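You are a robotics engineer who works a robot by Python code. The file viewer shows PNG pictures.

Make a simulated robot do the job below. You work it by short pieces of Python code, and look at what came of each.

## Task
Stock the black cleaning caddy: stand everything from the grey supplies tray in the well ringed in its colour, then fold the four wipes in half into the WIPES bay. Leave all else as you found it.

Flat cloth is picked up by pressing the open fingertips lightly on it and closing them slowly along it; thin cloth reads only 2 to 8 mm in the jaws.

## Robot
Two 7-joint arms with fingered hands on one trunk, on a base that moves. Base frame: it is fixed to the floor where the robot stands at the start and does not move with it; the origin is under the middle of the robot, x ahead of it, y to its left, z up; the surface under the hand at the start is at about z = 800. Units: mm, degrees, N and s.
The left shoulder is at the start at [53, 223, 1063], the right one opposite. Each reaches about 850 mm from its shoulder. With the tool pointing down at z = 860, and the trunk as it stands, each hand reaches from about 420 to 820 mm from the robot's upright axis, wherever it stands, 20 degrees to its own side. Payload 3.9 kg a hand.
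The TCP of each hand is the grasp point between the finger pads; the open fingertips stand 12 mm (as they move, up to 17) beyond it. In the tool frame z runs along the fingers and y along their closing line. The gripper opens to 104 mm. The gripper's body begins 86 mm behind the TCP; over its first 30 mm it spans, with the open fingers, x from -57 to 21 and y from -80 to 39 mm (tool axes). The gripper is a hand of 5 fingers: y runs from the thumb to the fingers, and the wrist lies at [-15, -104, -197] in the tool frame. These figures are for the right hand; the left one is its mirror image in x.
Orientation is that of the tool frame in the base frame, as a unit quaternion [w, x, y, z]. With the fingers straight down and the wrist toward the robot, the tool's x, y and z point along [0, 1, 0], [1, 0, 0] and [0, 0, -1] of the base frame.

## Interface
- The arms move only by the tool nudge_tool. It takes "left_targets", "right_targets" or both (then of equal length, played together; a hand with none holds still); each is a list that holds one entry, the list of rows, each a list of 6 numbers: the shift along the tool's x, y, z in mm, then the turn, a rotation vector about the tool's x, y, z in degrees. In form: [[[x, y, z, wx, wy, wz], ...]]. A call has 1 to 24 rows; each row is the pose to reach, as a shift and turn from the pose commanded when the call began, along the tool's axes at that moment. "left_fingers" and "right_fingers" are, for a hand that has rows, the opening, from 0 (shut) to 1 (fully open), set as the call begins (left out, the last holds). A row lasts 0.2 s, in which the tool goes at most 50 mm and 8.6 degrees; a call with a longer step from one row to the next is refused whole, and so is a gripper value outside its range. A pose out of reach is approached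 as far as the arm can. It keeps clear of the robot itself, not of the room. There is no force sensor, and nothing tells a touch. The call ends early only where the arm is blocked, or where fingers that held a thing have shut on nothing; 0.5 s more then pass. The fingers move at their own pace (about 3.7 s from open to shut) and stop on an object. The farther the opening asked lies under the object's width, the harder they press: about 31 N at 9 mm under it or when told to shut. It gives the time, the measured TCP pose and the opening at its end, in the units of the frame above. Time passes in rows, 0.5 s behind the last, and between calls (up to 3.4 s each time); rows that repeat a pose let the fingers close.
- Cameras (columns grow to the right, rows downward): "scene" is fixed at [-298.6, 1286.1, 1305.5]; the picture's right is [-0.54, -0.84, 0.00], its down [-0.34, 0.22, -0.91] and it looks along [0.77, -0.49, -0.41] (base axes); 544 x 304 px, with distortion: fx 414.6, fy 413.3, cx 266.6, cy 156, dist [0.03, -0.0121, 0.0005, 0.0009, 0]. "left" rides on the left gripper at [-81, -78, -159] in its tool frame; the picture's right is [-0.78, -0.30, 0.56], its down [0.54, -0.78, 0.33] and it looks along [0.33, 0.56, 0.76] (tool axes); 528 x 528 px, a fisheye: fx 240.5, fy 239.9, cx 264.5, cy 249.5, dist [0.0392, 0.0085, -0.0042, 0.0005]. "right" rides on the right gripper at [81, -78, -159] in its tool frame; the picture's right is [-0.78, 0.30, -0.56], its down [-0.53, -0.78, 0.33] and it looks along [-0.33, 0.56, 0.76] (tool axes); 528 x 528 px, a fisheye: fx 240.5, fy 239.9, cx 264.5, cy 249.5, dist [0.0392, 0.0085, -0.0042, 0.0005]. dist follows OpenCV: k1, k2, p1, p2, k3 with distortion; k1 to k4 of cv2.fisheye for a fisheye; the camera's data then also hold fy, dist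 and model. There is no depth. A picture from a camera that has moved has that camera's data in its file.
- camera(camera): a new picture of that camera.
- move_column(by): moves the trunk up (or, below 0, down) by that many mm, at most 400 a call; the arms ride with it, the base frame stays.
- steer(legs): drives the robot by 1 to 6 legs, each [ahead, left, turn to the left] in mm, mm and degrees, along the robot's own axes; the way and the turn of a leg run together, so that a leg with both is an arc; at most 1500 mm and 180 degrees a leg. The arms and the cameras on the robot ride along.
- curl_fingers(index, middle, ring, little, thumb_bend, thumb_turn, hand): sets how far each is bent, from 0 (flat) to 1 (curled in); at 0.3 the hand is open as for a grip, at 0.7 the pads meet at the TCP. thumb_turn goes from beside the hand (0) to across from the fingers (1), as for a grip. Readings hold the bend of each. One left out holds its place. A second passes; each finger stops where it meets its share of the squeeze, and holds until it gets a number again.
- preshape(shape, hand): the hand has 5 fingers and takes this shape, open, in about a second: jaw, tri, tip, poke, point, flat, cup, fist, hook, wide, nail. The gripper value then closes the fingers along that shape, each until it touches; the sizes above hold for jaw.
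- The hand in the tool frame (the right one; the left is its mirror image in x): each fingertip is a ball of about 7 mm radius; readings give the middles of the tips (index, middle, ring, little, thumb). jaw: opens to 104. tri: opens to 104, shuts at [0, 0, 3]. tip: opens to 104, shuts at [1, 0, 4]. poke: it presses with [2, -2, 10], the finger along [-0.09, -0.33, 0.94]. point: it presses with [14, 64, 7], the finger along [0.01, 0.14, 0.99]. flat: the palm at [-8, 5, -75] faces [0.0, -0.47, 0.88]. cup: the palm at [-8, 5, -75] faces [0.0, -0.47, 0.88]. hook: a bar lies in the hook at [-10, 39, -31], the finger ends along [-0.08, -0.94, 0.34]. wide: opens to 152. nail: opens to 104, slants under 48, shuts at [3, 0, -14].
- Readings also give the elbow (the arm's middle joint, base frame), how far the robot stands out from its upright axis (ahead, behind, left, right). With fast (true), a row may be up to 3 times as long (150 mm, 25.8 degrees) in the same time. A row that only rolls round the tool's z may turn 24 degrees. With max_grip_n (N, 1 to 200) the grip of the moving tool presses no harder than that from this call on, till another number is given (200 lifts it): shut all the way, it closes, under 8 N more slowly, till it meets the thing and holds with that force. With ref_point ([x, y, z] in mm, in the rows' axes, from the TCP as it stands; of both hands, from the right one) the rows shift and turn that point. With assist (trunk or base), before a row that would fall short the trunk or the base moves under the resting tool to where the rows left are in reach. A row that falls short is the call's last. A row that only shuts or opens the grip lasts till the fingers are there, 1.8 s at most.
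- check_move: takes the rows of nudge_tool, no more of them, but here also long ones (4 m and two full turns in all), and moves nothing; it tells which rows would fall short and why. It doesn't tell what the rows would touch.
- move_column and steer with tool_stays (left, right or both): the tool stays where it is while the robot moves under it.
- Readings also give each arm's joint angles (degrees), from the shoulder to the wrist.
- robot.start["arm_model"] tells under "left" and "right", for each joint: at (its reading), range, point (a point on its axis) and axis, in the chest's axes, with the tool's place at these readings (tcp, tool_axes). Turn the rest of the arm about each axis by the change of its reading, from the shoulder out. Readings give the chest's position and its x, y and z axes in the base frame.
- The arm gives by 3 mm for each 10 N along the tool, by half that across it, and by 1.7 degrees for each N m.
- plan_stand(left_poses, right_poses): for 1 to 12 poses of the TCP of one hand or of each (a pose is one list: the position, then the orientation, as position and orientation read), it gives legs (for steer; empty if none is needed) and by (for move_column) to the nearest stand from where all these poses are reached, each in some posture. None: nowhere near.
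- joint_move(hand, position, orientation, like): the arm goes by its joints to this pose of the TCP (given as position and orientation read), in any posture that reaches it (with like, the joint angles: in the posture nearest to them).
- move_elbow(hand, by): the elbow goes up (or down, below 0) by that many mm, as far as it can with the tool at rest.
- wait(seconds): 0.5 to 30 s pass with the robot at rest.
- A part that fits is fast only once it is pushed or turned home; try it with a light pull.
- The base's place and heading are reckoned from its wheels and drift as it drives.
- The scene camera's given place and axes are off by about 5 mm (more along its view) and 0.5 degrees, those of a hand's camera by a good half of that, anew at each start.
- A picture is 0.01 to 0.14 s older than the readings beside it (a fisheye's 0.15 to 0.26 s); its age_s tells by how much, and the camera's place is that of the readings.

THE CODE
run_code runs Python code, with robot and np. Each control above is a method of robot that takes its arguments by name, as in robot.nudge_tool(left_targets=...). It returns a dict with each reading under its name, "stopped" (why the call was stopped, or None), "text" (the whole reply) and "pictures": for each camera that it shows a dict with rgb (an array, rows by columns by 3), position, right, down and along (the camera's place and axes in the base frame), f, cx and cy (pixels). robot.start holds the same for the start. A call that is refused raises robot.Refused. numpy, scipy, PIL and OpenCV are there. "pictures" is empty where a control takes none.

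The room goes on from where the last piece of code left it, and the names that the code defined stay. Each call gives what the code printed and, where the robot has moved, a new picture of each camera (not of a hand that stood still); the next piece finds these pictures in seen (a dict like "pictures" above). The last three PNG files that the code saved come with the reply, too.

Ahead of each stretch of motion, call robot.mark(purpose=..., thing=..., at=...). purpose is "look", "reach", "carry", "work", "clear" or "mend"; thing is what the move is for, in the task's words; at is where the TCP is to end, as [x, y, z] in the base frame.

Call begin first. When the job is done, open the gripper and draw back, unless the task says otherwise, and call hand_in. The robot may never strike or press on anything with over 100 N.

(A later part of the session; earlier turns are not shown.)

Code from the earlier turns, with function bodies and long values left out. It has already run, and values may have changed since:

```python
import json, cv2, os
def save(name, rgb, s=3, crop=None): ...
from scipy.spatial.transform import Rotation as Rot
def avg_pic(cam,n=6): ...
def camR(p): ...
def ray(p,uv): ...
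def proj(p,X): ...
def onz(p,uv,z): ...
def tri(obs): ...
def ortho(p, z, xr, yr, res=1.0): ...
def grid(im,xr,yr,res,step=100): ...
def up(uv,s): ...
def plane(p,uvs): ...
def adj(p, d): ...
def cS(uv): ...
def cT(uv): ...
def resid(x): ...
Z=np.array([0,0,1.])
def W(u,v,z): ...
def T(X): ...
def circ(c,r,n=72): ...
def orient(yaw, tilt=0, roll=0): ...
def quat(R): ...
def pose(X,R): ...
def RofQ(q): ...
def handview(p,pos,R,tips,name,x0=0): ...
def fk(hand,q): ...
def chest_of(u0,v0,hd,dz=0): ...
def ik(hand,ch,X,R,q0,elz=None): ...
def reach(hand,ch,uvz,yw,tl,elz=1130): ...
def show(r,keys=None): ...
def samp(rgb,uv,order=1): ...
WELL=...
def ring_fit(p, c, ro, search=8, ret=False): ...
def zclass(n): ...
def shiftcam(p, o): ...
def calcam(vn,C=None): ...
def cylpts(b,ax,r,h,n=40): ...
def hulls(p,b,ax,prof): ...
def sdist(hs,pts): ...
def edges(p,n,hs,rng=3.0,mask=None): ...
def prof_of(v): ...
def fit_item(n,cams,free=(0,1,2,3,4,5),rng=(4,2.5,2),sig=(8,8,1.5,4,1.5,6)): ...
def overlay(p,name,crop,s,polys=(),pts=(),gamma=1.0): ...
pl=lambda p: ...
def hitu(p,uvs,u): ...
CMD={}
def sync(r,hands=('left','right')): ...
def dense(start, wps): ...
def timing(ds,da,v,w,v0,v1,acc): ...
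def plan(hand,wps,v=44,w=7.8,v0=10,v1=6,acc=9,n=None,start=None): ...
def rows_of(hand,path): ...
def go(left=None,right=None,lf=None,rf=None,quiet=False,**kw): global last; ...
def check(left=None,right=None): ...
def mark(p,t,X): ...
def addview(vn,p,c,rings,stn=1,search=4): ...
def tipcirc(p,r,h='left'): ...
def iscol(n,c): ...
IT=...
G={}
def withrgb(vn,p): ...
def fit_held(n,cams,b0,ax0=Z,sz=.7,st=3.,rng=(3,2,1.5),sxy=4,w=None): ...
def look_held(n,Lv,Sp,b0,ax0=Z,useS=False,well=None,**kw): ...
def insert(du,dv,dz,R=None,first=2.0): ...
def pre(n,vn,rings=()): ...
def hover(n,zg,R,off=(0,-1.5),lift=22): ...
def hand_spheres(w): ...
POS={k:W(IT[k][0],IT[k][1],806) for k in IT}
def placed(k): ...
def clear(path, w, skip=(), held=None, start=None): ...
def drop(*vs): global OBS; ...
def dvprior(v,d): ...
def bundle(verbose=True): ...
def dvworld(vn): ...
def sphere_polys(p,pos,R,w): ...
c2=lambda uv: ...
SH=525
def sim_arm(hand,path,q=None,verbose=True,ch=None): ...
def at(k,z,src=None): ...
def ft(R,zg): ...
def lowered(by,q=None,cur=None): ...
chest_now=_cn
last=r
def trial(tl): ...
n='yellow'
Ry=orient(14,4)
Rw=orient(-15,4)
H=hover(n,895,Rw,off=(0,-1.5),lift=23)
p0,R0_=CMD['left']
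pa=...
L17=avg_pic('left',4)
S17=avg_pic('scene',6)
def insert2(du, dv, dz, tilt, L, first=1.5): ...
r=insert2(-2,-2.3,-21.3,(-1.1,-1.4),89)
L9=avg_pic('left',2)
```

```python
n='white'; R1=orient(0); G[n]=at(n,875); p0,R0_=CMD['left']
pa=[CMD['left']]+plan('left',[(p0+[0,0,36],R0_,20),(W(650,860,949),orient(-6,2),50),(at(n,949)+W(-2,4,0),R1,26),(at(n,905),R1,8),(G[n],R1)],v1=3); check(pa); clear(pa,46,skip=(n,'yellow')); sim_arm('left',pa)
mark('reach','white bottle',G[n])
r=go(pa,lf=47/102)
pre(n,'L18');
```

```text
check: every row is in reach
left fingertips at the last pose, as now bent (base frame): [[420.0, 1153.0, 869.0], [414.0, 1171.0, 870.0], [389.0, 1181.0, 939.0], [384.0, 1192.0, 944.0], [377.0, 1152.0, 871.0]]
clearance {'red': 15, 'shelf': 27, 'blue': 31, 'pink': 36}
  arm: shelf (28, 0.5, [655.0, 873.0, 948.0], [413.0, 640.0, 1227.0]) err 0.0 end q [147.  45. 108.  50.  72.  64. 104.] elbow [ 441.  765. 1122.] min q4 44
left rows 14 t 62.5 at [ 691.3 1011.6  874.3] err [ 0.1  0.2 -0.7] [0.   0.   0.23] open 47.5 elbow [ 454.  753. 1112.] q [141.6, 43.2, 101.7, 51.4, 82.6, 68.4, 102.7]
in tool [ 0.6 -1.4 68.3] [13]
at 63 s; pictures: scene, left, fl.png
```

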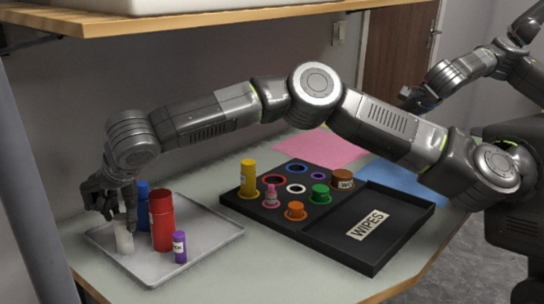

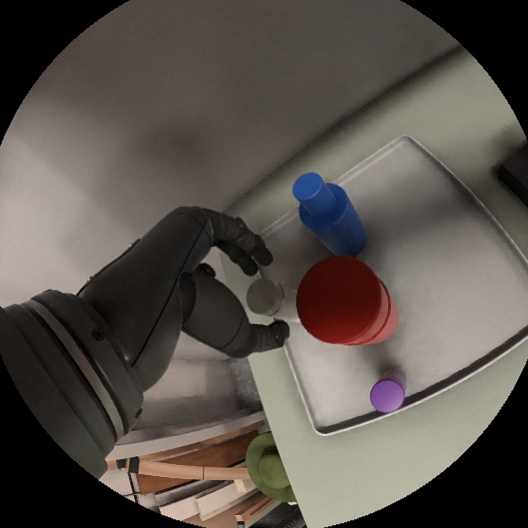

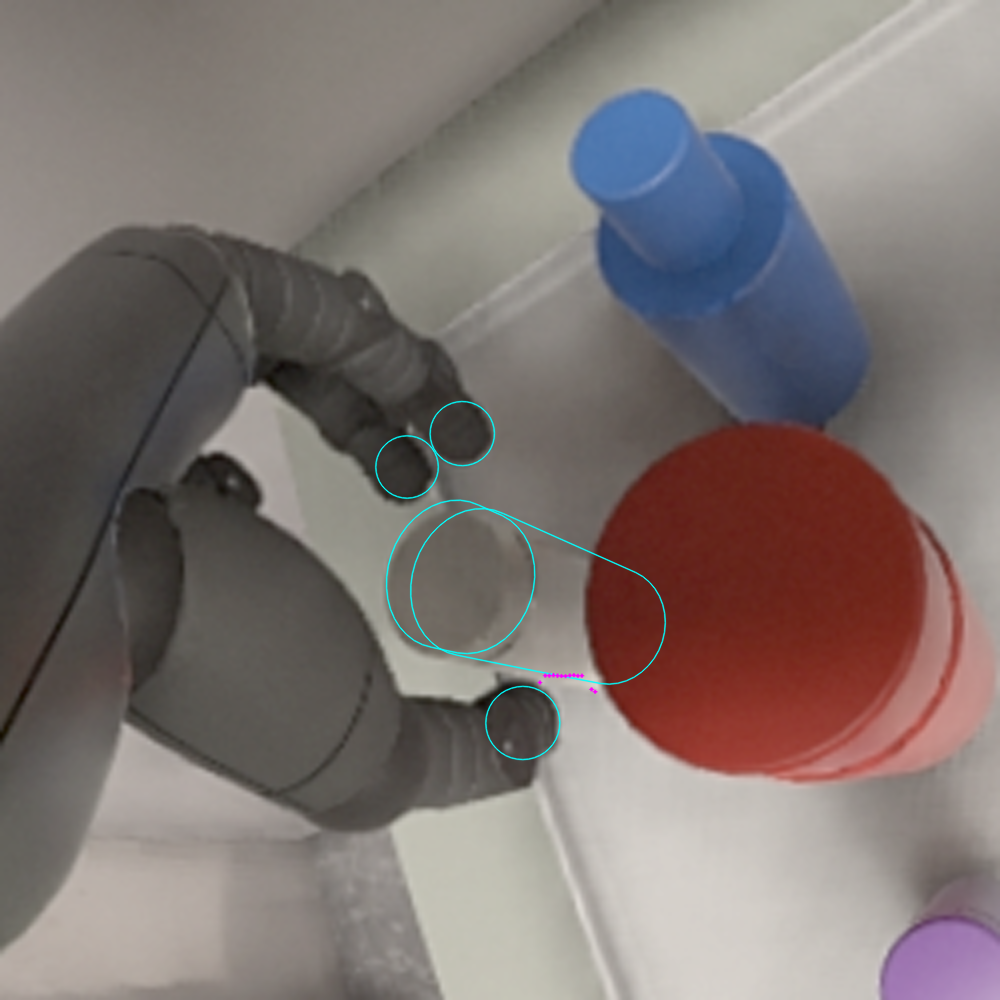

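```python
Rw=orient(-40); H=hover(n,875,Rw,off=(0,-2),lift=22); p0,R0_=CMD['left']
pa=[CMD['left']]+plan('left',[(p0+W(0,2,32),R1,22),(W(585,1014,950),R1,45),(W(565,900,951),orient(-12),50),(H+[0,0,53],Rw,38),(H,Rw)],v1=3); check(pa); clear(pa,26,held=(n,ft(R1,875))); sim_arm('left',pa)
mark('carry','white bottle',H-[0,0,21])
r=go(pa,lf=0,max_grip_n=11); show(r,['left_f'])
L19=avg_pic('left',4); S19=avg_pic('scene',6); addview('L19',L19,'L',['purple','blue']); bundle(False); print(T(dvworld('L19')))
_ic=iscol
def iscol(n,c):
    if n!='white': return _ic(n,c)
    h=cv2.cvtColor(np.clip(c,0,255).astype(np.float32).reshape(-1,1,3)/255,cv2.COLOR_RGB2HSV)[:,0]; return (h[:,1]<.25)&(h[:,2]>.3)
IT['white'][2]=14.6; IT['white'][4]=14.6
b,ax=look_held(n,'L19',S19,np.array(last['left_position'])-[0,0,68.3]+dvworld('L19')+Rw.apply([0,-2,0]),sz=.3,rng=(4,3,2,1.5))
```

```text
check: every row is in reach
left fingertips at the last pose, as now bent (base frame): [[428.0, 723.0, 893.0], [435.0, 738.0, 893.0], [407.0, 769.0, 953.0], [410.0, 780.0, 959.0], [374.0, 757.0, 893.0]]
clearance {'held-purple': 12, 'held-pink': 14, 'held-red': 23, 'red': 23, 'shelf': 31, 'held-green': 36, 'held-orange': 37, 'blue': 38, 'held-yellow': 40}
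  arm: shelf (29, 1.0, [582.0, 652.0, 950.0], [372.0, 467.0, 1230.0]) err 0.0 end q [152. -17. 113. 121.  88.  79.  64.] elbow [ 381.  443. 1209.] min q4 49
left rows 18 t 67.5 at [585.4 610.8 897.1] err [ 0.6 -0.   0.1] [-0.03  0.11 -0.05] open 21.6 elbow [ 333.  520. 1271.] q [169.8, -6.6, 129.8, 120.5, 75.8, 57.9, 66.9]
left_fingertips [[-8.0, 16.2, 3.8], [8.5, 16.1, 3.7], [25.8, -4.0, -65.2], [37.2, -4.5, -71.3], [0.6, -21.1, 2.8]]
L19 purple [0.2 1. ] 16.3 48 0.08
L19 blue [-0.2  0.9] 26.2 48 0.11
[-0.30854862 -0.35185402  0.8224643 ]
white foot [583.8 614.3 829.8] off well [0.2 2.3 7.8] tilt [ 4.7 -1.3] [148]
at 68 s; pictures: scene, left, held.png
```

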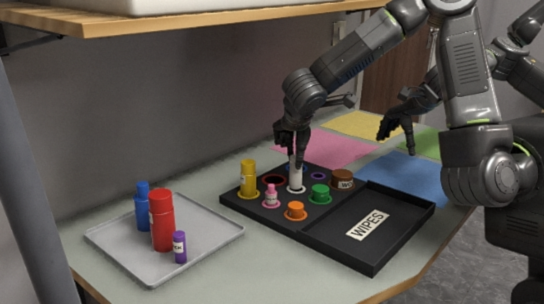

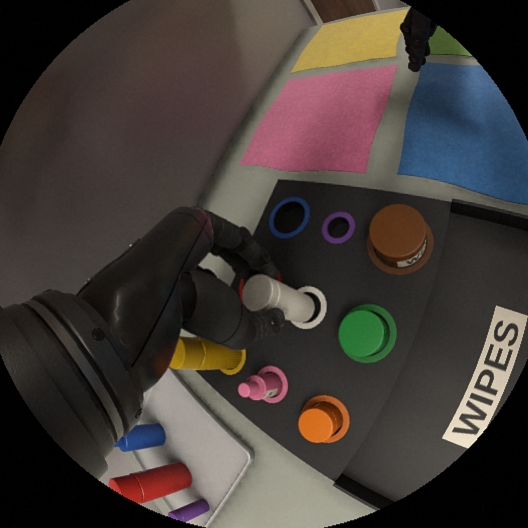

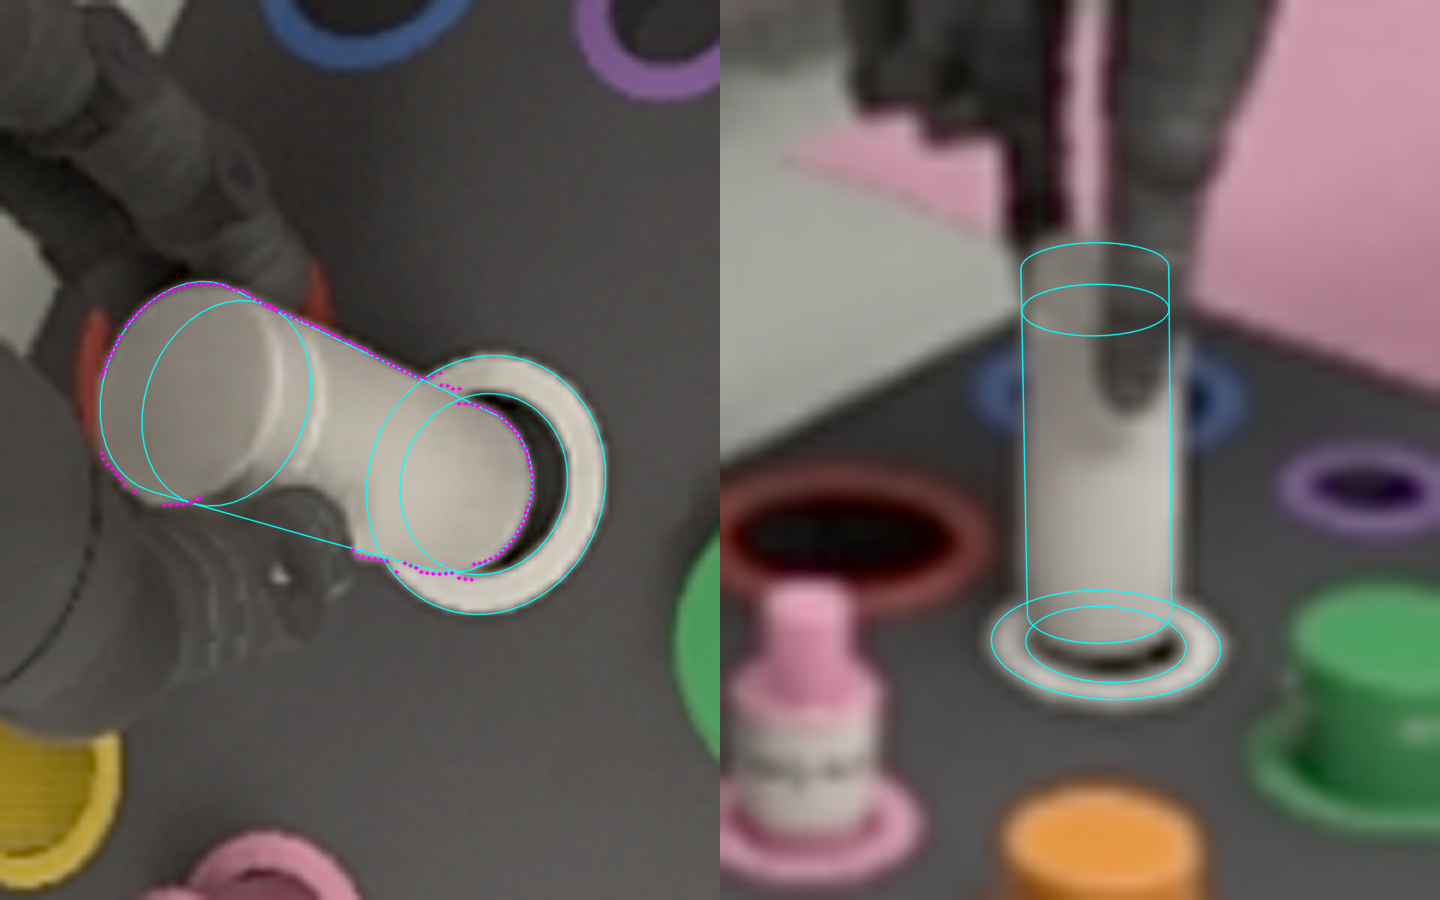

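```python
for h in (75,77,79,81):
    IT['white'][5]=h; IT['white'][3]=h-11
    b,ax,E=fit_held(n,[calcam('L19')],np.array(last['left_position'])-[0,0,68.3]+dvworld('L19')+Rw.apply([0,-2,0]),sz=.1,rng=(4,3,2,1.5))
    print(h,T(b-WELL[n]).round(1),np.degrees(T(ax)[:2]).round(1),'grip pt',Rw.inv().apply(b+ax*65-last['left_position']).round(1))
IT['white'][5]=79; IT['white'][3]=68
b,ax=look_held(n,'L19',S19,np.array(last['left_position'])-[0,0,68.3]+dvworld('L19')+Rw.apply([0,-2,0]),sz=.1,rng=(4,3,2,1.5))
```

```text
75 [0.2 2.3 7.7] [ 4.8 -1.2] grip pt [4.1 1.6 2.7]
77 [0.4 2.3 7.7] [ 2.9 -1.2] grip pt [2.9 0.1 2.6]
79 [0.6 2.3 7.7] [ 1.2 -1.2] grip pt [ 1.8 -1.3  2.5]
81 [0.8 2.3 7.7] [-0.4 -1.2] grip pt [ 0.7 -2.5  2.5]
white foot [584.2 614.2 829.6] off well [0.6 2.3 7.7] tilt [ 1.2 -1.2] [151]
at 68 s; pictures: held.png
```

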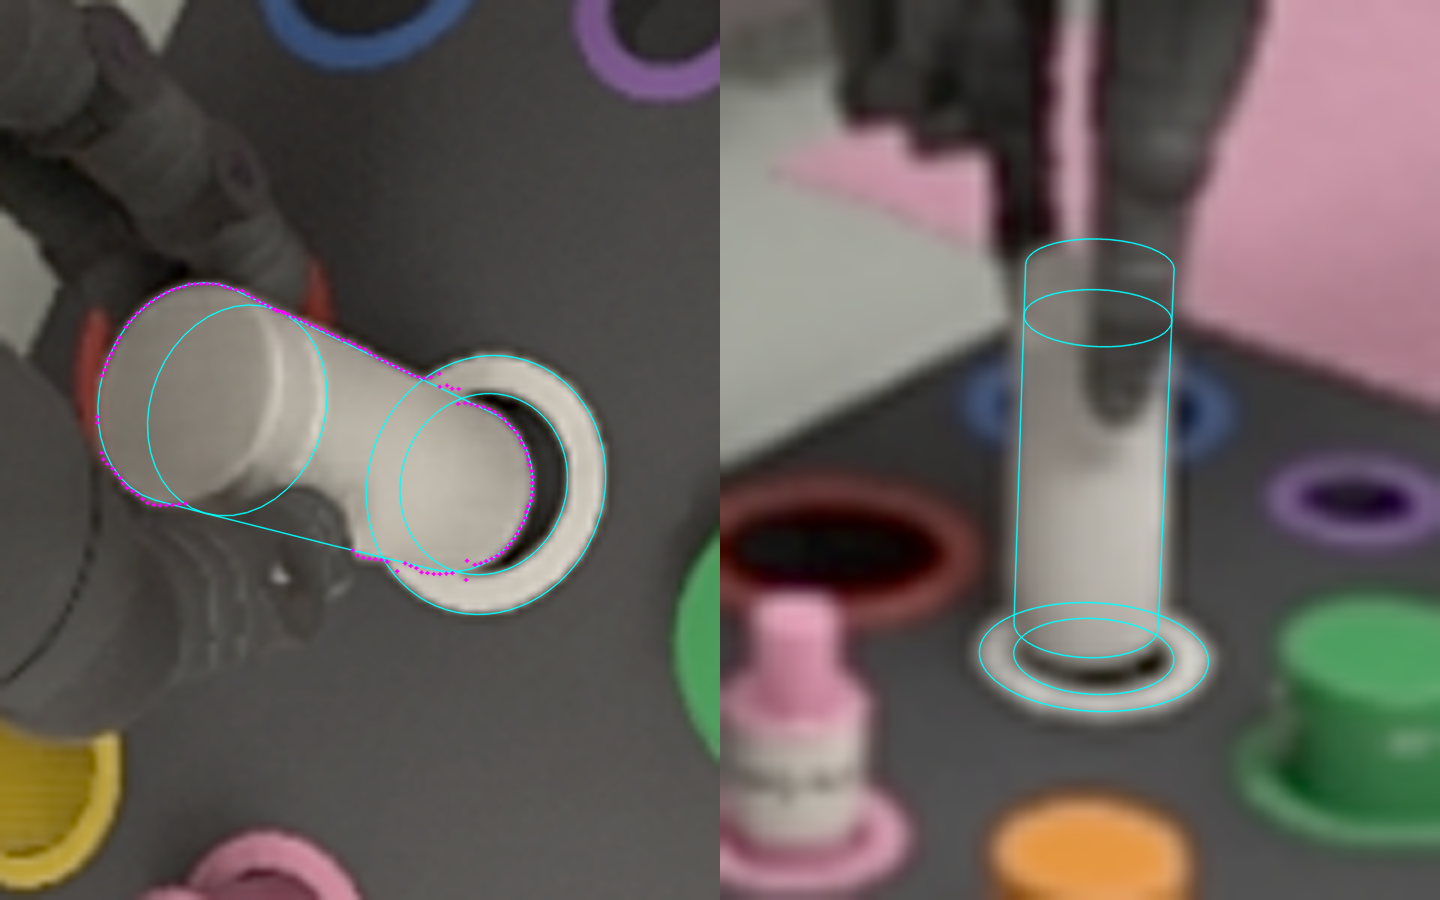

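```python
r=insert2(-.4,-2.1,-21.2,(0,-.8),68); placed(n); show(r,['left_f'])
L9=avg_pic('left',2); save('l9.png',np.clip(255*(L9['rgb']/255.)**.6,0,255).astype(np.uint8),6,(220,230,370,370))
for k,vs in (('blue',('S0','L12','L16','L18')),('red',('S0','L12','L16','L18')),('purple',('S0','L10','L12','L18'))):
    v,c,E=fit_item(k,[calcam(q) for q in vs],sig=(8,8,.6,2,.6,6)); print(k,v.round(1),c); POS[k]=W(v[0],v[1],806)
n='red'; R1=orient(0); G[n]=at(n,913); p0,R0_=CMD['left']
pa=[CMD['left']]+plan('left',[(p0+[0,0,42],R0_,25),(W(585,780,925),orient(-22),50),(at(n,946)+W(0,-6,0),R1,22),(G[n],R1)],v1=3); check(pa); clear(pa,58,skip=(n,'white')); clear(pa[:-3],58,skip=('white',)); q=sim_arm('left',pa)
Rw=orient(-25); H=hover(n,913,Rw,off=(0,-2),lift=23)
pb=plan('left',[(G[n]+[0,0,27],R1,20),(W(712,770,939),orient(-12),55),(W(708,660,939),orient(-20),40),(H+[0,0,3],Rw,4),(H,Rw)],start=pa[-1],v1=3); clear(pb,40,held=(n,ft(R1,913)),start=pa[-1]); q=sim_arm('left',pb,q)
```

```text
left rows 4 t 68.7 at [584.6 609.7 875.8] err [ 0.2  0.  -0. ] [ 0.04  0.12 -0.05] open 21.6 elbow [ 341.  538. 1272.] q [169.7, -3.0, 132.8, 121.9, 77.8, 53.9, 63.3]
left_fingertips [[-8.0, 16.2, 3.8], [8.5, 16.1, 3.7], [25.8, -4.0, -65.2], [37.2, -4.5, -71.3], [0.6, -21.1, 2.8]]
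blue [731.2 938.   21.2  73.4  11.7  99.3] [82, 128, 139, 146]
red [647.  952.5  23.4  84.4  21.9 116.9] [125, 163, 207, 191]
purple [586.5 959.8  11.   48.8  11.2  58.9] [66, 81, 51, 54]
check: every row is in reach
left fingertips at the last pose, as now bent (base frame): [[390.0, 1086.0, 908.0], [387.0, 1103.0, 908.0], [362.0, 1114.0, 977.0], [358.0, 1124.0, 983.0], [352.0, 1085.0, 909.0]]
clearance {'yellow': 12, 'blue': 28, 'green': 30, 'shelf': 32, 'purple': 39}
clearance {'yellow': 12, 'red': 13, 'green': 30, 'shelf': 32}
  arm: shelf (33, 1.0, [639.0, 926.0, 943.0], [416.0, 677.0, 1213.0]) err 0.0 end q [157.  30. 103.  75.  73.  62.  95.] elbow [ 426.  700. 1193.] min q4 75
clearance {'held-yellow': 16, 'held-purple': 26, 'yellow': 27, 'held-blue': 30, 'held-white': 34, 'shelf': 35, 'blue': 37}
  arm: shelf (13, 0.4, [709.0, 751.0, 939.0], [425.0, 566.0, 1218.0]) err 0.0 end q [160. -12. 123. 107.  80.  60.  90.] elbow [ 362.  474. 1241.] min q4 74
at 69 s; pictures: scene, left, l9.png
```

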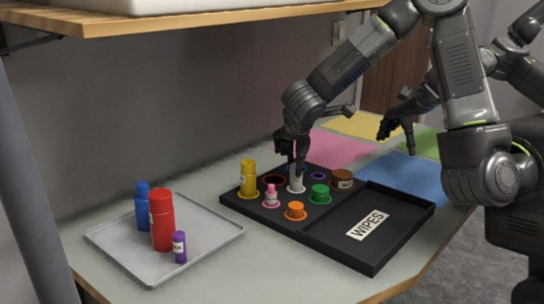

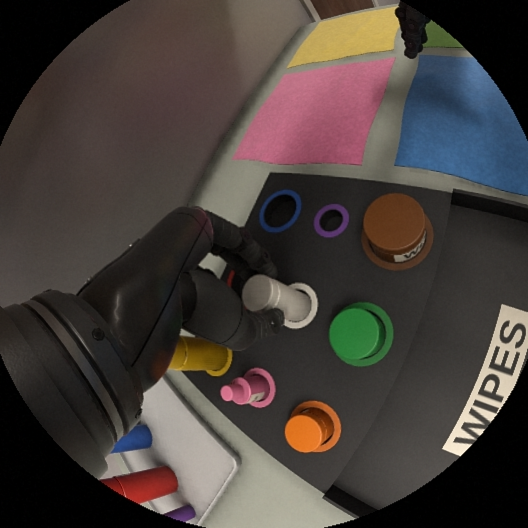

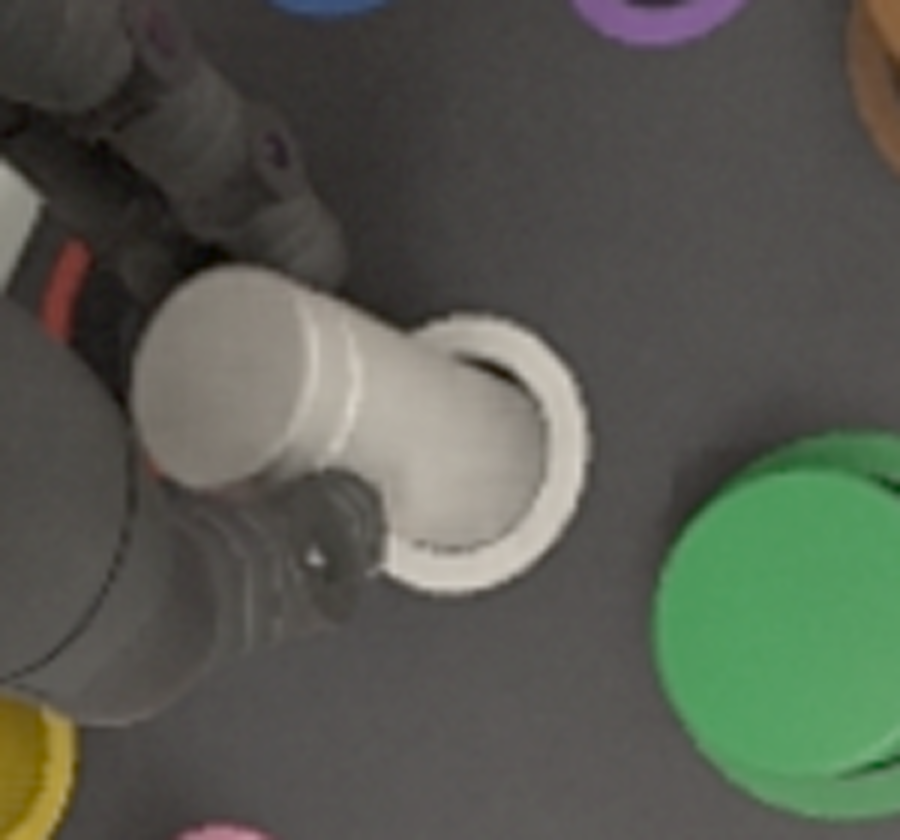

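```python
def arm_clear(pts):
    return min(np.hypot(max(SH-c[0],0),max(1230-c[2],0))-rad for c,rad in zip(np.linspace(pts[3],pts[5],11),[52,46,42,40,38,36,34,33,33,45,56]))
def swivels(X,R):
    out=[]; q=np.array([150,0,115,105,85,60,85.])
    for z in (1150,1190,1220,1250,1280):
        q,e,pts=ik('left',chest_now(),X,R,q,z); out.append((round(pts[3][2]),round(q[1]),round(arm_clear(pts)),round(e)))
    return out
for tl,z in((0,939),(0,933),(8,933),(12,933)):
    print(tl,z)
    for u,v,yw in((700,800,-5),(706,730,-8),(700,670,-12),(653,612,-15)):
        print('  ',u,v,swivels(W(u,v,z),orient(yw,tl)))
```

```text
0 939
   700 800 [(1150, 6, 38, 0), (1190, 7, 24, 0), (1220, 10, 16, 0), (1249, 17, 15, 0), (1249, 17, 15, 0)]
   706 730 [(1150, -4, 38, 0), (1190, -2, 27, 0), (1220, 1, 16, 0), (1250, 7, 11, 0), (1258, 10, 12, 0)]
   700 670 [(1150, -12, 38, 0), (1190, -10, 32, 0), (1220, -7, 21, 0), (1250, -1, 15, 0), (1263, 3, 13, 0)]
   653 612 [(1210, -20, 38, 0), (1210, -20, 38, 0), (1220, -19, 38, 0), (1250, -14, 35, 0), (1261, -12, 33, 0)]
0 933
   700 800 [(1150, 6, 41, 0), (1190, 8, 25, 0), (1220, 11, 18, 0), (1248, 17, 17, 0), (1248, 17, 17, 0)]
   706 730 [(1150, -4, 44, 0), (1190, -2, 28, 0), (1220, 1, 18, 0), (1250, 7, 13, 0), (1257, 10, 14, 0)]
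   700 670 [(1150, -12, 44, 0), (1190, -10, 34, 0), (1220, -6, 24, 0), (1250, -1, 17, 0), (1262, 4, 16, 0)]
   653 612 [(1207, -20, 44, 0), (1207, -20, 44, 0), (1220, -19, 44, 0), (1250, -14, 39, 0), (1261, -11, 37, 0)]
8 933
   700 800 [(1150, 5, 42, 0), (1190, 7, 33, 0), (1220, 9, 29, 0), (1250, 15, 31, 0), (1251, 15, 32, 0)]
   706 730 [(1150, -5, 51, 0), (1190, -3, 38, 0), (1220, 0, 31, 0), (1250, 5, 28, 0), (1260, 8, 29, 0)]
   700 670 [(1150, -13, 60, 0), (1190, -11, 45, 0), (1220, -8, 38, 0), (1250, -3, 33, 0), (1264, 1, 32, 0)]
   653 612 [(1215, -20, 60, 0), (1215, -20, 60, 0), (1220, -19, 60, 0), (1250, -15, 58, 0), (1260, -12, 57, 0)]
12 933
   700 800 [(1150, 5, 42, 0), (1190, 6, 33, 0), (1220, 9, 35, 0), (1250, 14, 39, 0), (1252, 15, 40, 0)]
   706 730 [(1150, -5, 52, 0), (1190, -3, 42, 0), (1220, 0, 37, 0), (1250, 5, 36, 0), (1260, 8, 37, 0)]
   700 670 [(1150, -13, 66, 0), (1190, -11, 51, 0), (1220, -8, 45, 0), (1250, -3, 41, 0), (1264, 1, 41, 0)]
   653 612 [(1216, -20, 70, 0), (1216, -20, 70, 0), (1220, -20, 70, 0), (1250, -15, 69, 0), (1260, -13, 67, 0)]
at 69 s; pictures: none, as the robot has not moved
```

```python
n='red'; R1=orient(0,7); G[n]=at(n,909); p0,R0_=CMD['left']
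pa=[CMD['left']]+plan('left',[(p0+[0,0,48],R0_,25),(W(580,780,934),orient(-22,4),50),(at(n,951)+W(0,-4,0),R1,24),(G[n],R1)],v1=3); check(pa); clear(pa,58,skip=(n,'white')); clear(pa[:-4],58,skip=('white',)); q=sim_arm('left',pa)
mark('reach','red can',G[n])
r=go(pa,lf=59/102)
pre(n,'L20');
```

```text
check: every row is in reach
left fingertips at the last pose, as now bent (base frame): [[391.0, 1087.0, 906.0], [387.0, 1103.0, 906.0], [354.0, 1112.0, 972.0], [350.0, 1122.0, 978.0], [353.0, 1085.0, 903.0]]
clearance {'yellow': 21, 'blue': 29, 'green': 30, 'purple': 32}
clearance {'yellow': 21, 'red': 25, 'green': 30}
  arm: shelf (44, 1.0, [643.0, 938.0, 948.0], [407.0, 684.0, 1218.0]) err 0.0 end q [160.  30. 103.  81.  81.  59.  85.] elbow [ 416.  705. 1202.] min q4 80
left rows 15 t 73.3 at [647.7 953.3 908.3] err [ 0.7  0.7 -0.7] [ 0.22 -0.06 -0.31] open 61.0 elbow [ 450.  682. 1173.] q [148.7, 27.8, 96.1, 81.7, 93.0, 70.3, 84.3]
in tool [  0.2 -12.9 106.1] [239]
at 73 s; pictures: scene, left, fl.png
```

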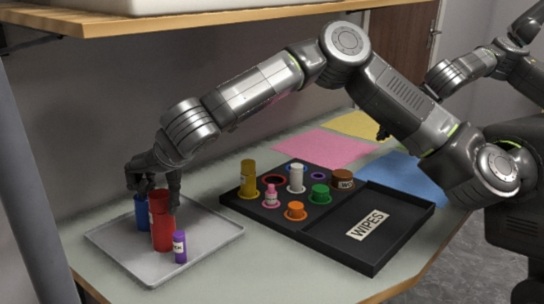

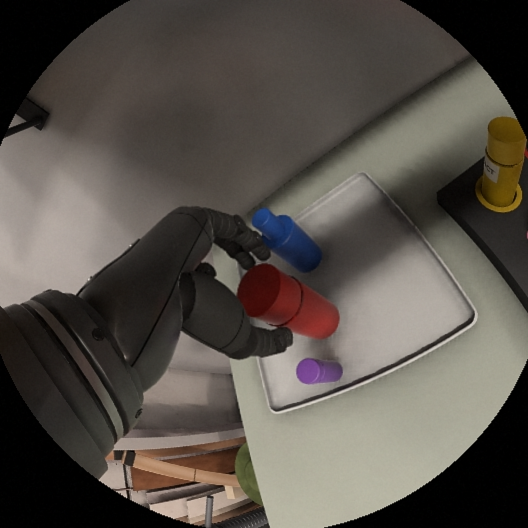

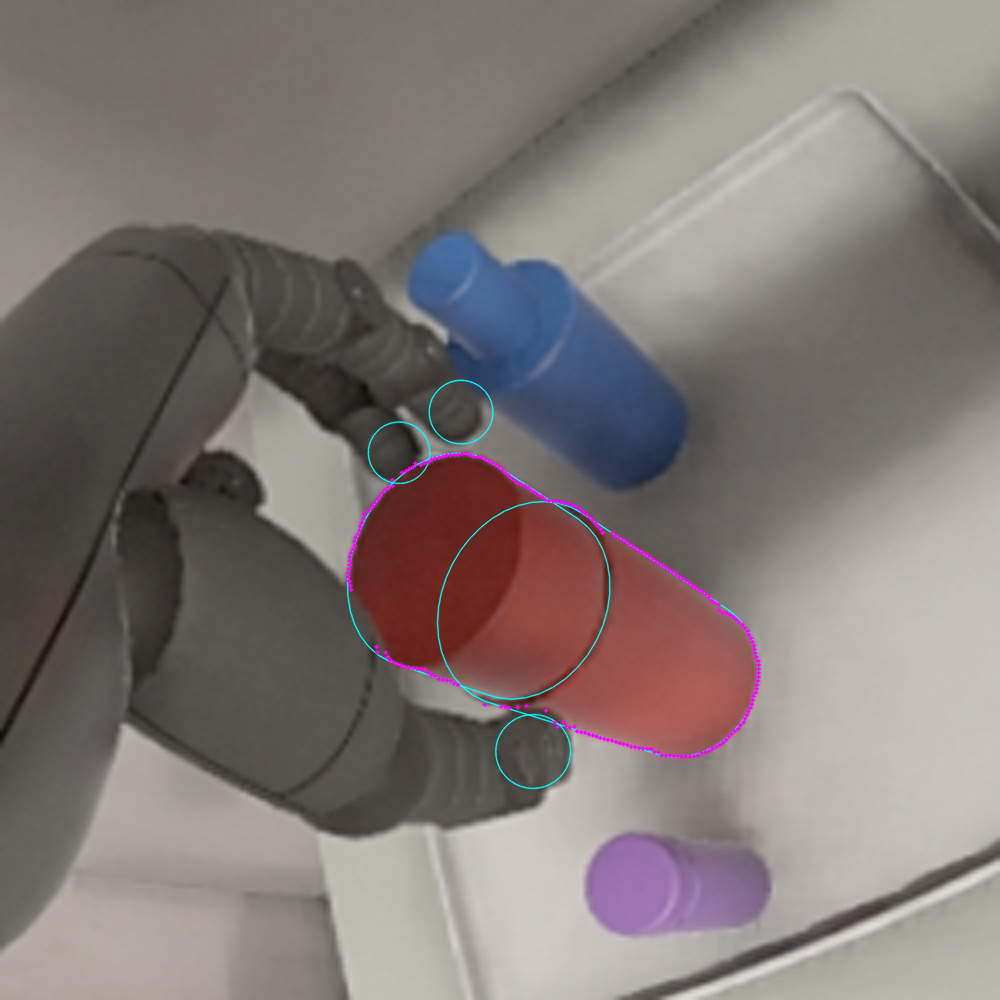

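```python
Rw=orient(-25,7); H=hover(n,909,Rw,off=(0,-1.5),lift=24); p0,R0_=CMD['left']
pa=[CMD['left']]+plan('left',[(p0+[0,0,31],R1,20),(W(660,880,940),R1,30),(W(716,770,940),orient(-10,7),50),(W(712,655,940),orient(-20,7),40),(H+[0,0,6],Rw,8),(H,Rw)],v1=3,v=40); check(pa); clear(pa,40,held=(n,ft(R1,909))); q=sim_arm('left',pa)
mark('carry','red can',H-[0,0,23])
r=go(pa,lf=0,max_grip_n=15); show(r,['left_f'])
L21=avg_pic('left',4); S21=avg_pic('scene',6); addview('L21',L21,'L',['purple','blue']); bundle(False); print(T(dvworld('L21')))
b,ax=look_held(n,'L21',S21,np.array(last['left_position'])-[0,0,102.3]+dvworld('L21')+Rw.apply([0,-2,0])*[1,1,0],sz=.2,rng=(6,3,2,1.5))
```

```text
check: every row is in reach
left fingertips at the last pose, as now bent (base frame): [[505.0, 749.0, 933.0], [509.0, 767.0, 933.0], [461.0, 791.0, 986.0], [461.0, 803.0, 993.0], [434.0, 770.0, 925.0]]
clearance {'held-yellow': 20, 'held-purple': 26, 'yellow': 27, 'held-white': 33, 'held-blue': 36, 'blue': 37, 'purple': 37}
  arm: shelf (30, 0.3, [709.0, 773.0, 940.0], [450.0, 547.0, 1188.0]) err 0.0 end q [150. -18. 111. 113.  97.  73.  80.] elbow [ 387.  436. 1200.] min q4 80
left rows 15 t 77.8 at [655.4 613.  932.3] err [ 0.4  0.4 -0.7] [-0.01 -0.08  0.19] open 33.2 elbow [ 334.  522. 1272.] q [169.9, -6.0, 132.3, 113.4, 83.3, 49.0, 80.1]
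left_fingertips [[-10.5, 23.1, 4.1], [9.3, 21.6, 4.0], [25.1, -4.2, -66.1], [36.9, -4.9, -70.5], [-0.8, -28.9, 2.7]]
L21 purple [0.  0.1] 16.3 48 0.06
L21 blue [-0.3  0.2] 26.2 48 0.06
[-0.1383951   0.04721995  0.76747788]
red foot [655.1 612.4 830.7] off well [ 1.4 -0.9  8.8] tilt [-0.7  0.3] [177]
at 78 s; pictures: scene, left, held.png
```

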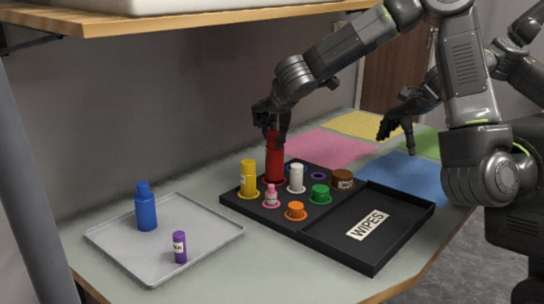

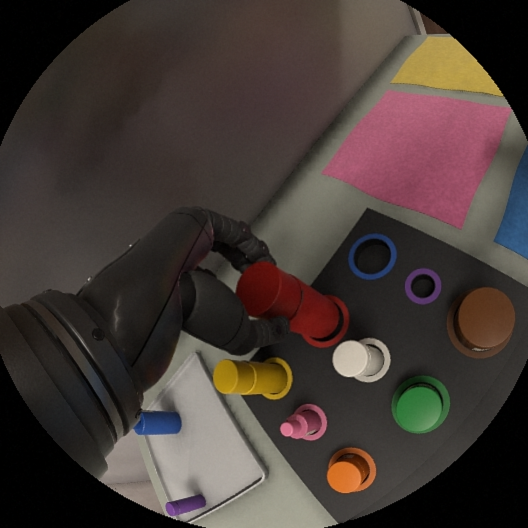

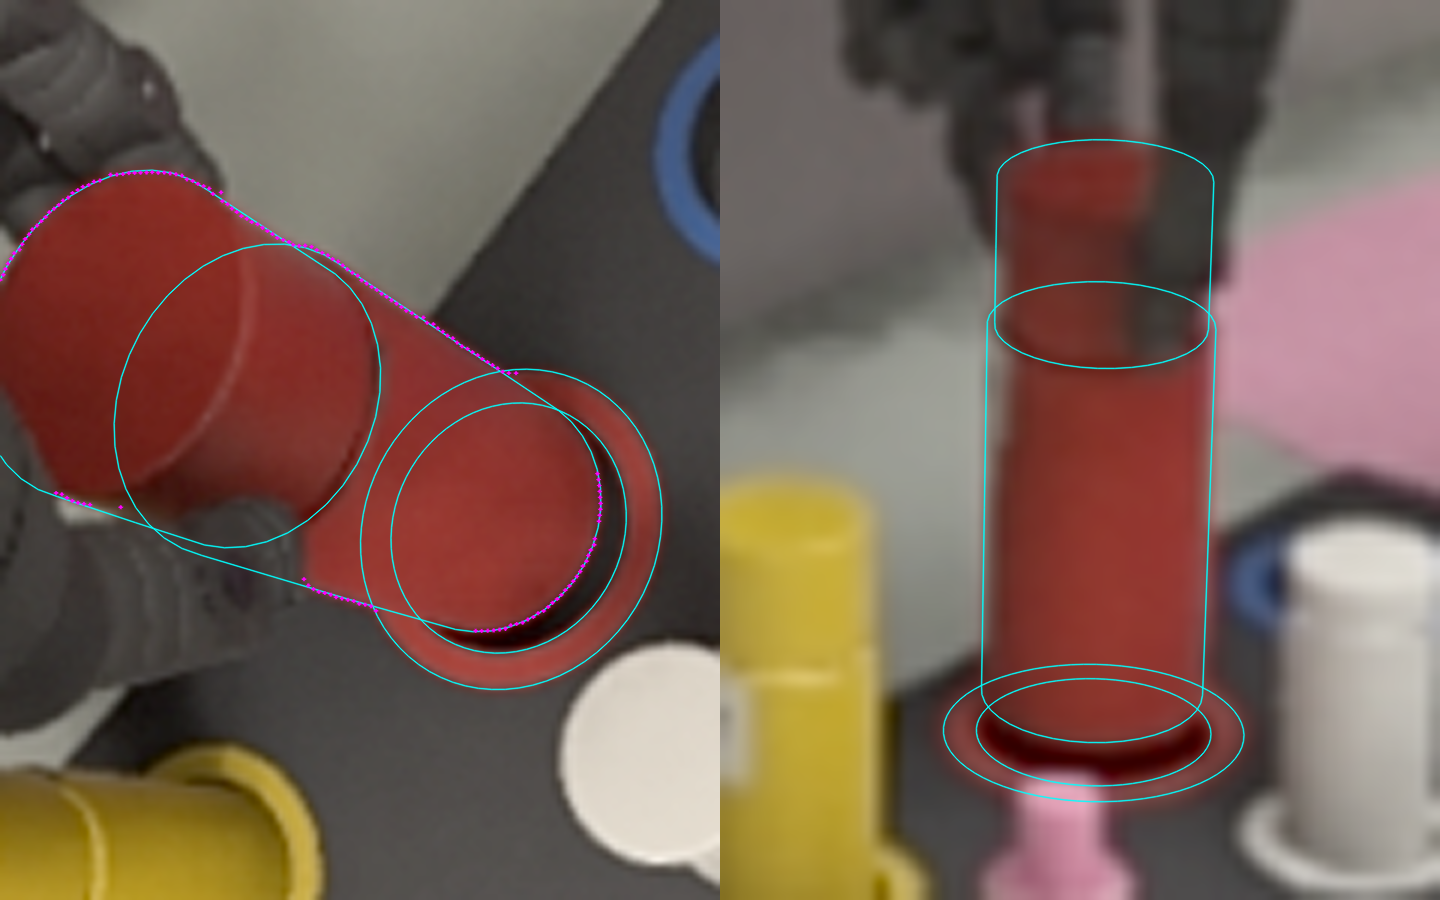

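```python
r=insert2(-1.3,.9,-22.8,(-.3,0),102); placed(n); show(r,['left_f'])
L9=avg_pic('left',2); save('l9.png',np.clip(255*(L9['rgb']/255.)**.6,0,255).astype(np.uint8),6,(220,230,370,370))
n='purple'; R1=orient(-5); G[n]=at(n,859); p0,R0_=CMD['left']
pa=[CMD['left']]+plan('left',[(p0+[0,0,38],R0_,20),(W(600,770,938),orient(-15,3),50),(at(n,905),R1,30),(G[n],R1)],v1=3); check(pa); clear(pa,52,skip=(n,'red')); clear(pa[4:],52,skip=(n,),start=pa[3]); q=sim_arm('left',pa)
Rw=orient(-65); H=hover(n,859,Rw,off=(0,-2),lift=22)
pb=plan('left',[(G[n]+[0,0,58],R1,35),(W(532,790,918),orient(-28),50),(W(530,590,918),orient(-62),40),(H+[0,0,32],Rw,20),(H,Rw)],start=pa[-1],v1=3); clear(pb,20,held=(n,ft(R1,859)),start=pa[-1]); q=sim_arm('left',pb,q); print(len(pb))
print(robot.check_move(left_targets=[rows_of('left',pb[5:]+[(H-[0,0,22],Rw)])])['text'])
```

```text
left rows 4 t 79.0 at [654.6 614.1 910.5] err [0.3 0.6 0.3] [-0.06 -0.27  0.19] open 33.2 elbow [ 341.  539. 1272.] q [169.9, -2.7, 135.3, 115.0, 85.6, 45.2, 75.4]
left_fingertips [[-10.5, 23.1, 4.1], [9.3, 21.6, 4.0], [25.1, -4.2, -66.1], [36.9, -4.9, -70.5], [-0.8, -28.9, 2.7]]
check: every row is in reach
left fingertips at the last pose, as now bent (base frame): [[337.0, 1075.0, 854.0], [333.0, 1094.0, 854.0], [304.0, 1105.0, 924.0], [301.0, 1116.0, 928.0], [284.0, 1075.0, 855.0]]
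clearance {'white': 26, 'yellow': 26}
clearance {'red': 14, 'yellow': 26}
  arm: shelf (41, 0.9, [643.0, 646.0, 946.0], [345.0, 513.0, 1265.0]) err 0.0 end q [163.  34. 103.  86.  73.  59.  77.] elbow [ 403.  730. 1200.] min q4 85
clearance {'held-green': 16, 'held-brown': 20, 'held-orange': 21, 'held-white': 25, 'white': 27, 'held-pink': 27, 'brown': 39}
  arm: shelf (58, 0.7, [571.0, 535.0, 914.0], [337.0, 453.0, 1245.0]) err 0.0 end q [159. -17. 133. 116.  81.  74.  56.] elbow [ 356.  445. 1229.] min q4 84
16
every row is in reach
left fingertips at the last pose, as now bent (base frame): [[437.0, 628.0, 855.0], [451.0, 641.0, 855.0], [446.0, 671.0, 925.0], [455.0, 680.0, 929.0], [410.0, 674.0, 856.0]]
at 79 s; pictures: scene, left, l9.png
```

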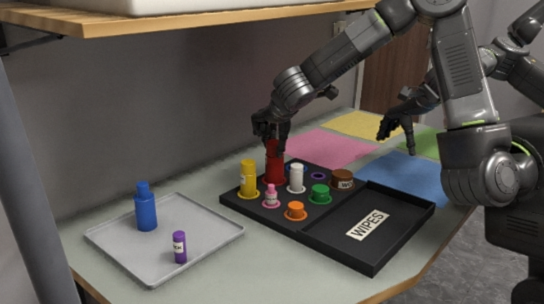

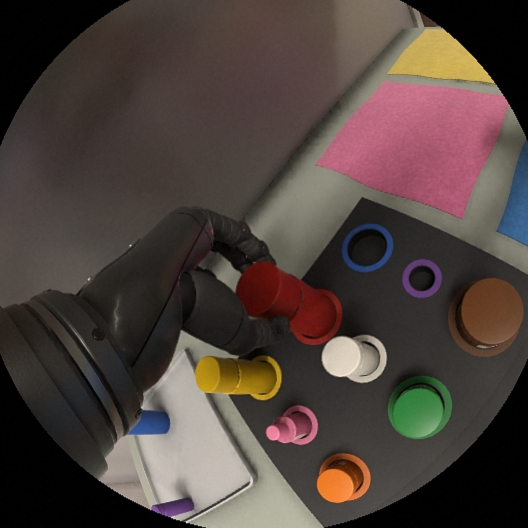

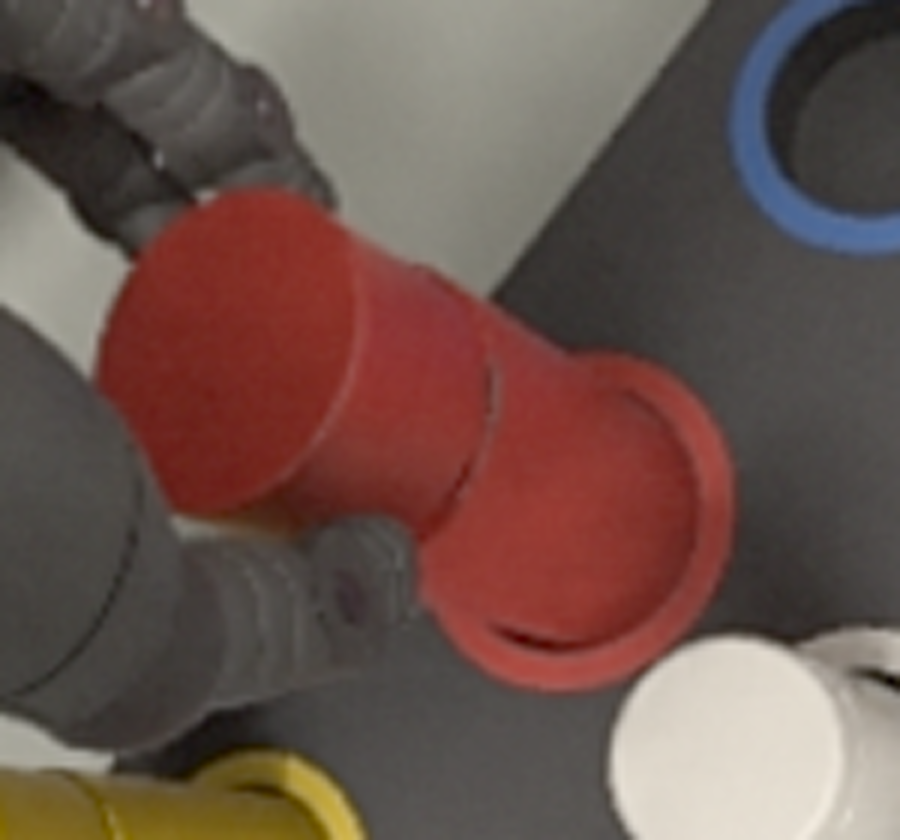

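```python
pa=[CMD['left']]+plan('left',[(p0+[0,0,40],R0_,18),(W(600,770,940),orient(-15,3),50),(at(n,905),R1,30),(G[n],R1)],v1=3)
mark('reach','purple stick',G[n])
r=go(pa,lf=54/102)
pre(n,'L22');
```

```text
left rows 15 t 83.5 at [586.9 959.6 857.9] err [ 0.4 -0.2 -1.1] [-0.03 -0.16  0.  ] open 55.9 elbow [ 449.  700. 1164.] q [148.4, 31.4, 95.8, 86.6, 88.1, 72.7, 74.2]
in tool [ 0.3 -0.4 52. ] [112]
at 84 s; pictures: scene, left, fl.png
```

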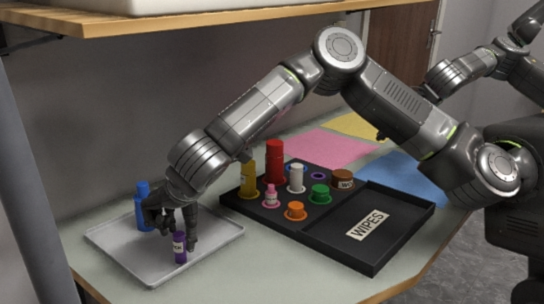

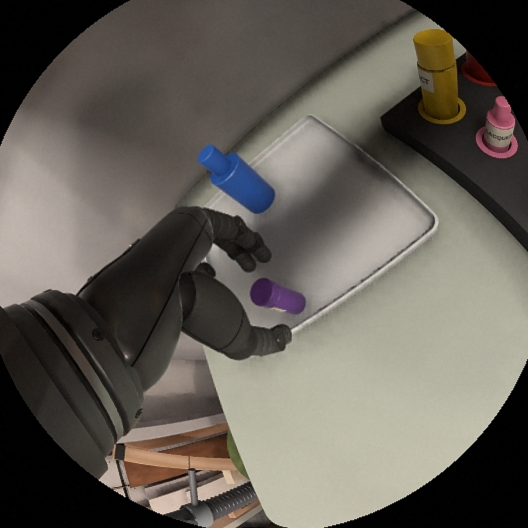

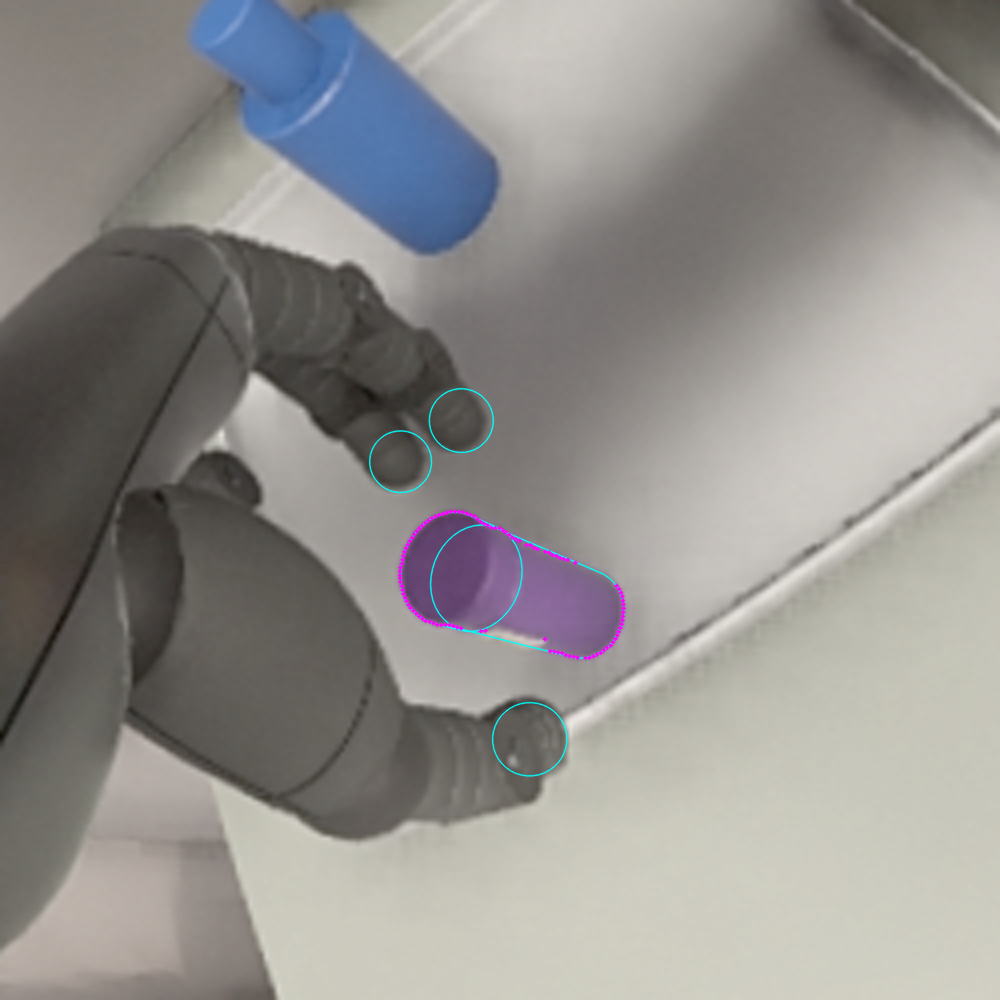

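```python
Rw=orient(-62); H=hover(n,858,Rw,off=(0,-2),lift=23); p0,R0_=CMD['left']
pa=[CMD['left']]*2+plan('left',[(p0+[0,0,50],R1,35),(W(568,740,951),orient(-30),60),(W(572,600,953),orient(-52),30),(H+[0,0,70],Rw,38),(H,Rw)],v1=3); check(pa); clear(pa,18,held=(n,ft(R1,858))); q=sim_arm('left',pa)
mark('carry','purple stick',H-[0,0,22])
r=go(pa,lf=0,max_grip_n=9); show(r,['left_f'])
L23=avg_pic('left',4); S23=avg_pic('scene',6); addview('L23',L23,'L',[]); 
b,ax=look_held(n,'L23',S23,np.array(last['left_position'])-[0,0,52]+Rw.apply([0,-2,0])*[1,1,0],sz=.2,rng=(4,3,2,1.5))
```

```text
check: every row is in reach
left fingertips at the last pose, as now bent (base frame): [[447.0, 621.0, 877.0], [461.0, 633.0, 877.0], [443.0, 674.0, 936.0], [451.0, 683.0, 943.0], [405.0, 678.0, 878.0]]
clearance {'held-white': 14, 'shelf': 23, 'held-pink': 28, 'held-brown': 34, 'brown': 38}
  arm: shelf (24, 1.0, [577.0, 573.0, 952.0], [349.0, 437.0, 1228.0]) err 0.0 end q [159. -19. 132. 117.  83.  74.  58.] elbow [ 353.  439. 1227.] min q4 85
left rows 19 t 89.7 at [587.1 515.7 881.3] err [0.9 0.3 0.3] [-0.11 -0.01  0.13] open 14.0 elbow [ 334.  514. 1270.] q [169.6, -6.7, 145.8, 116.8, 72.4, 57.2, 61.7]
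left_fingertips [[-7.9, 13.8, 4.0], [9.0, 11.8, 4.3], [24.8, -3.9, -64.7], [36.6, -6.3, -70.2], [-0.2, -17.0, 3.9]]
purple foot [585.7 516.9 829.3] off well [ 0.4 -0.2  7.4] tilt [ 0.9 -0.4] [100]
at 90 s; pictures: scene, left, held.png
```

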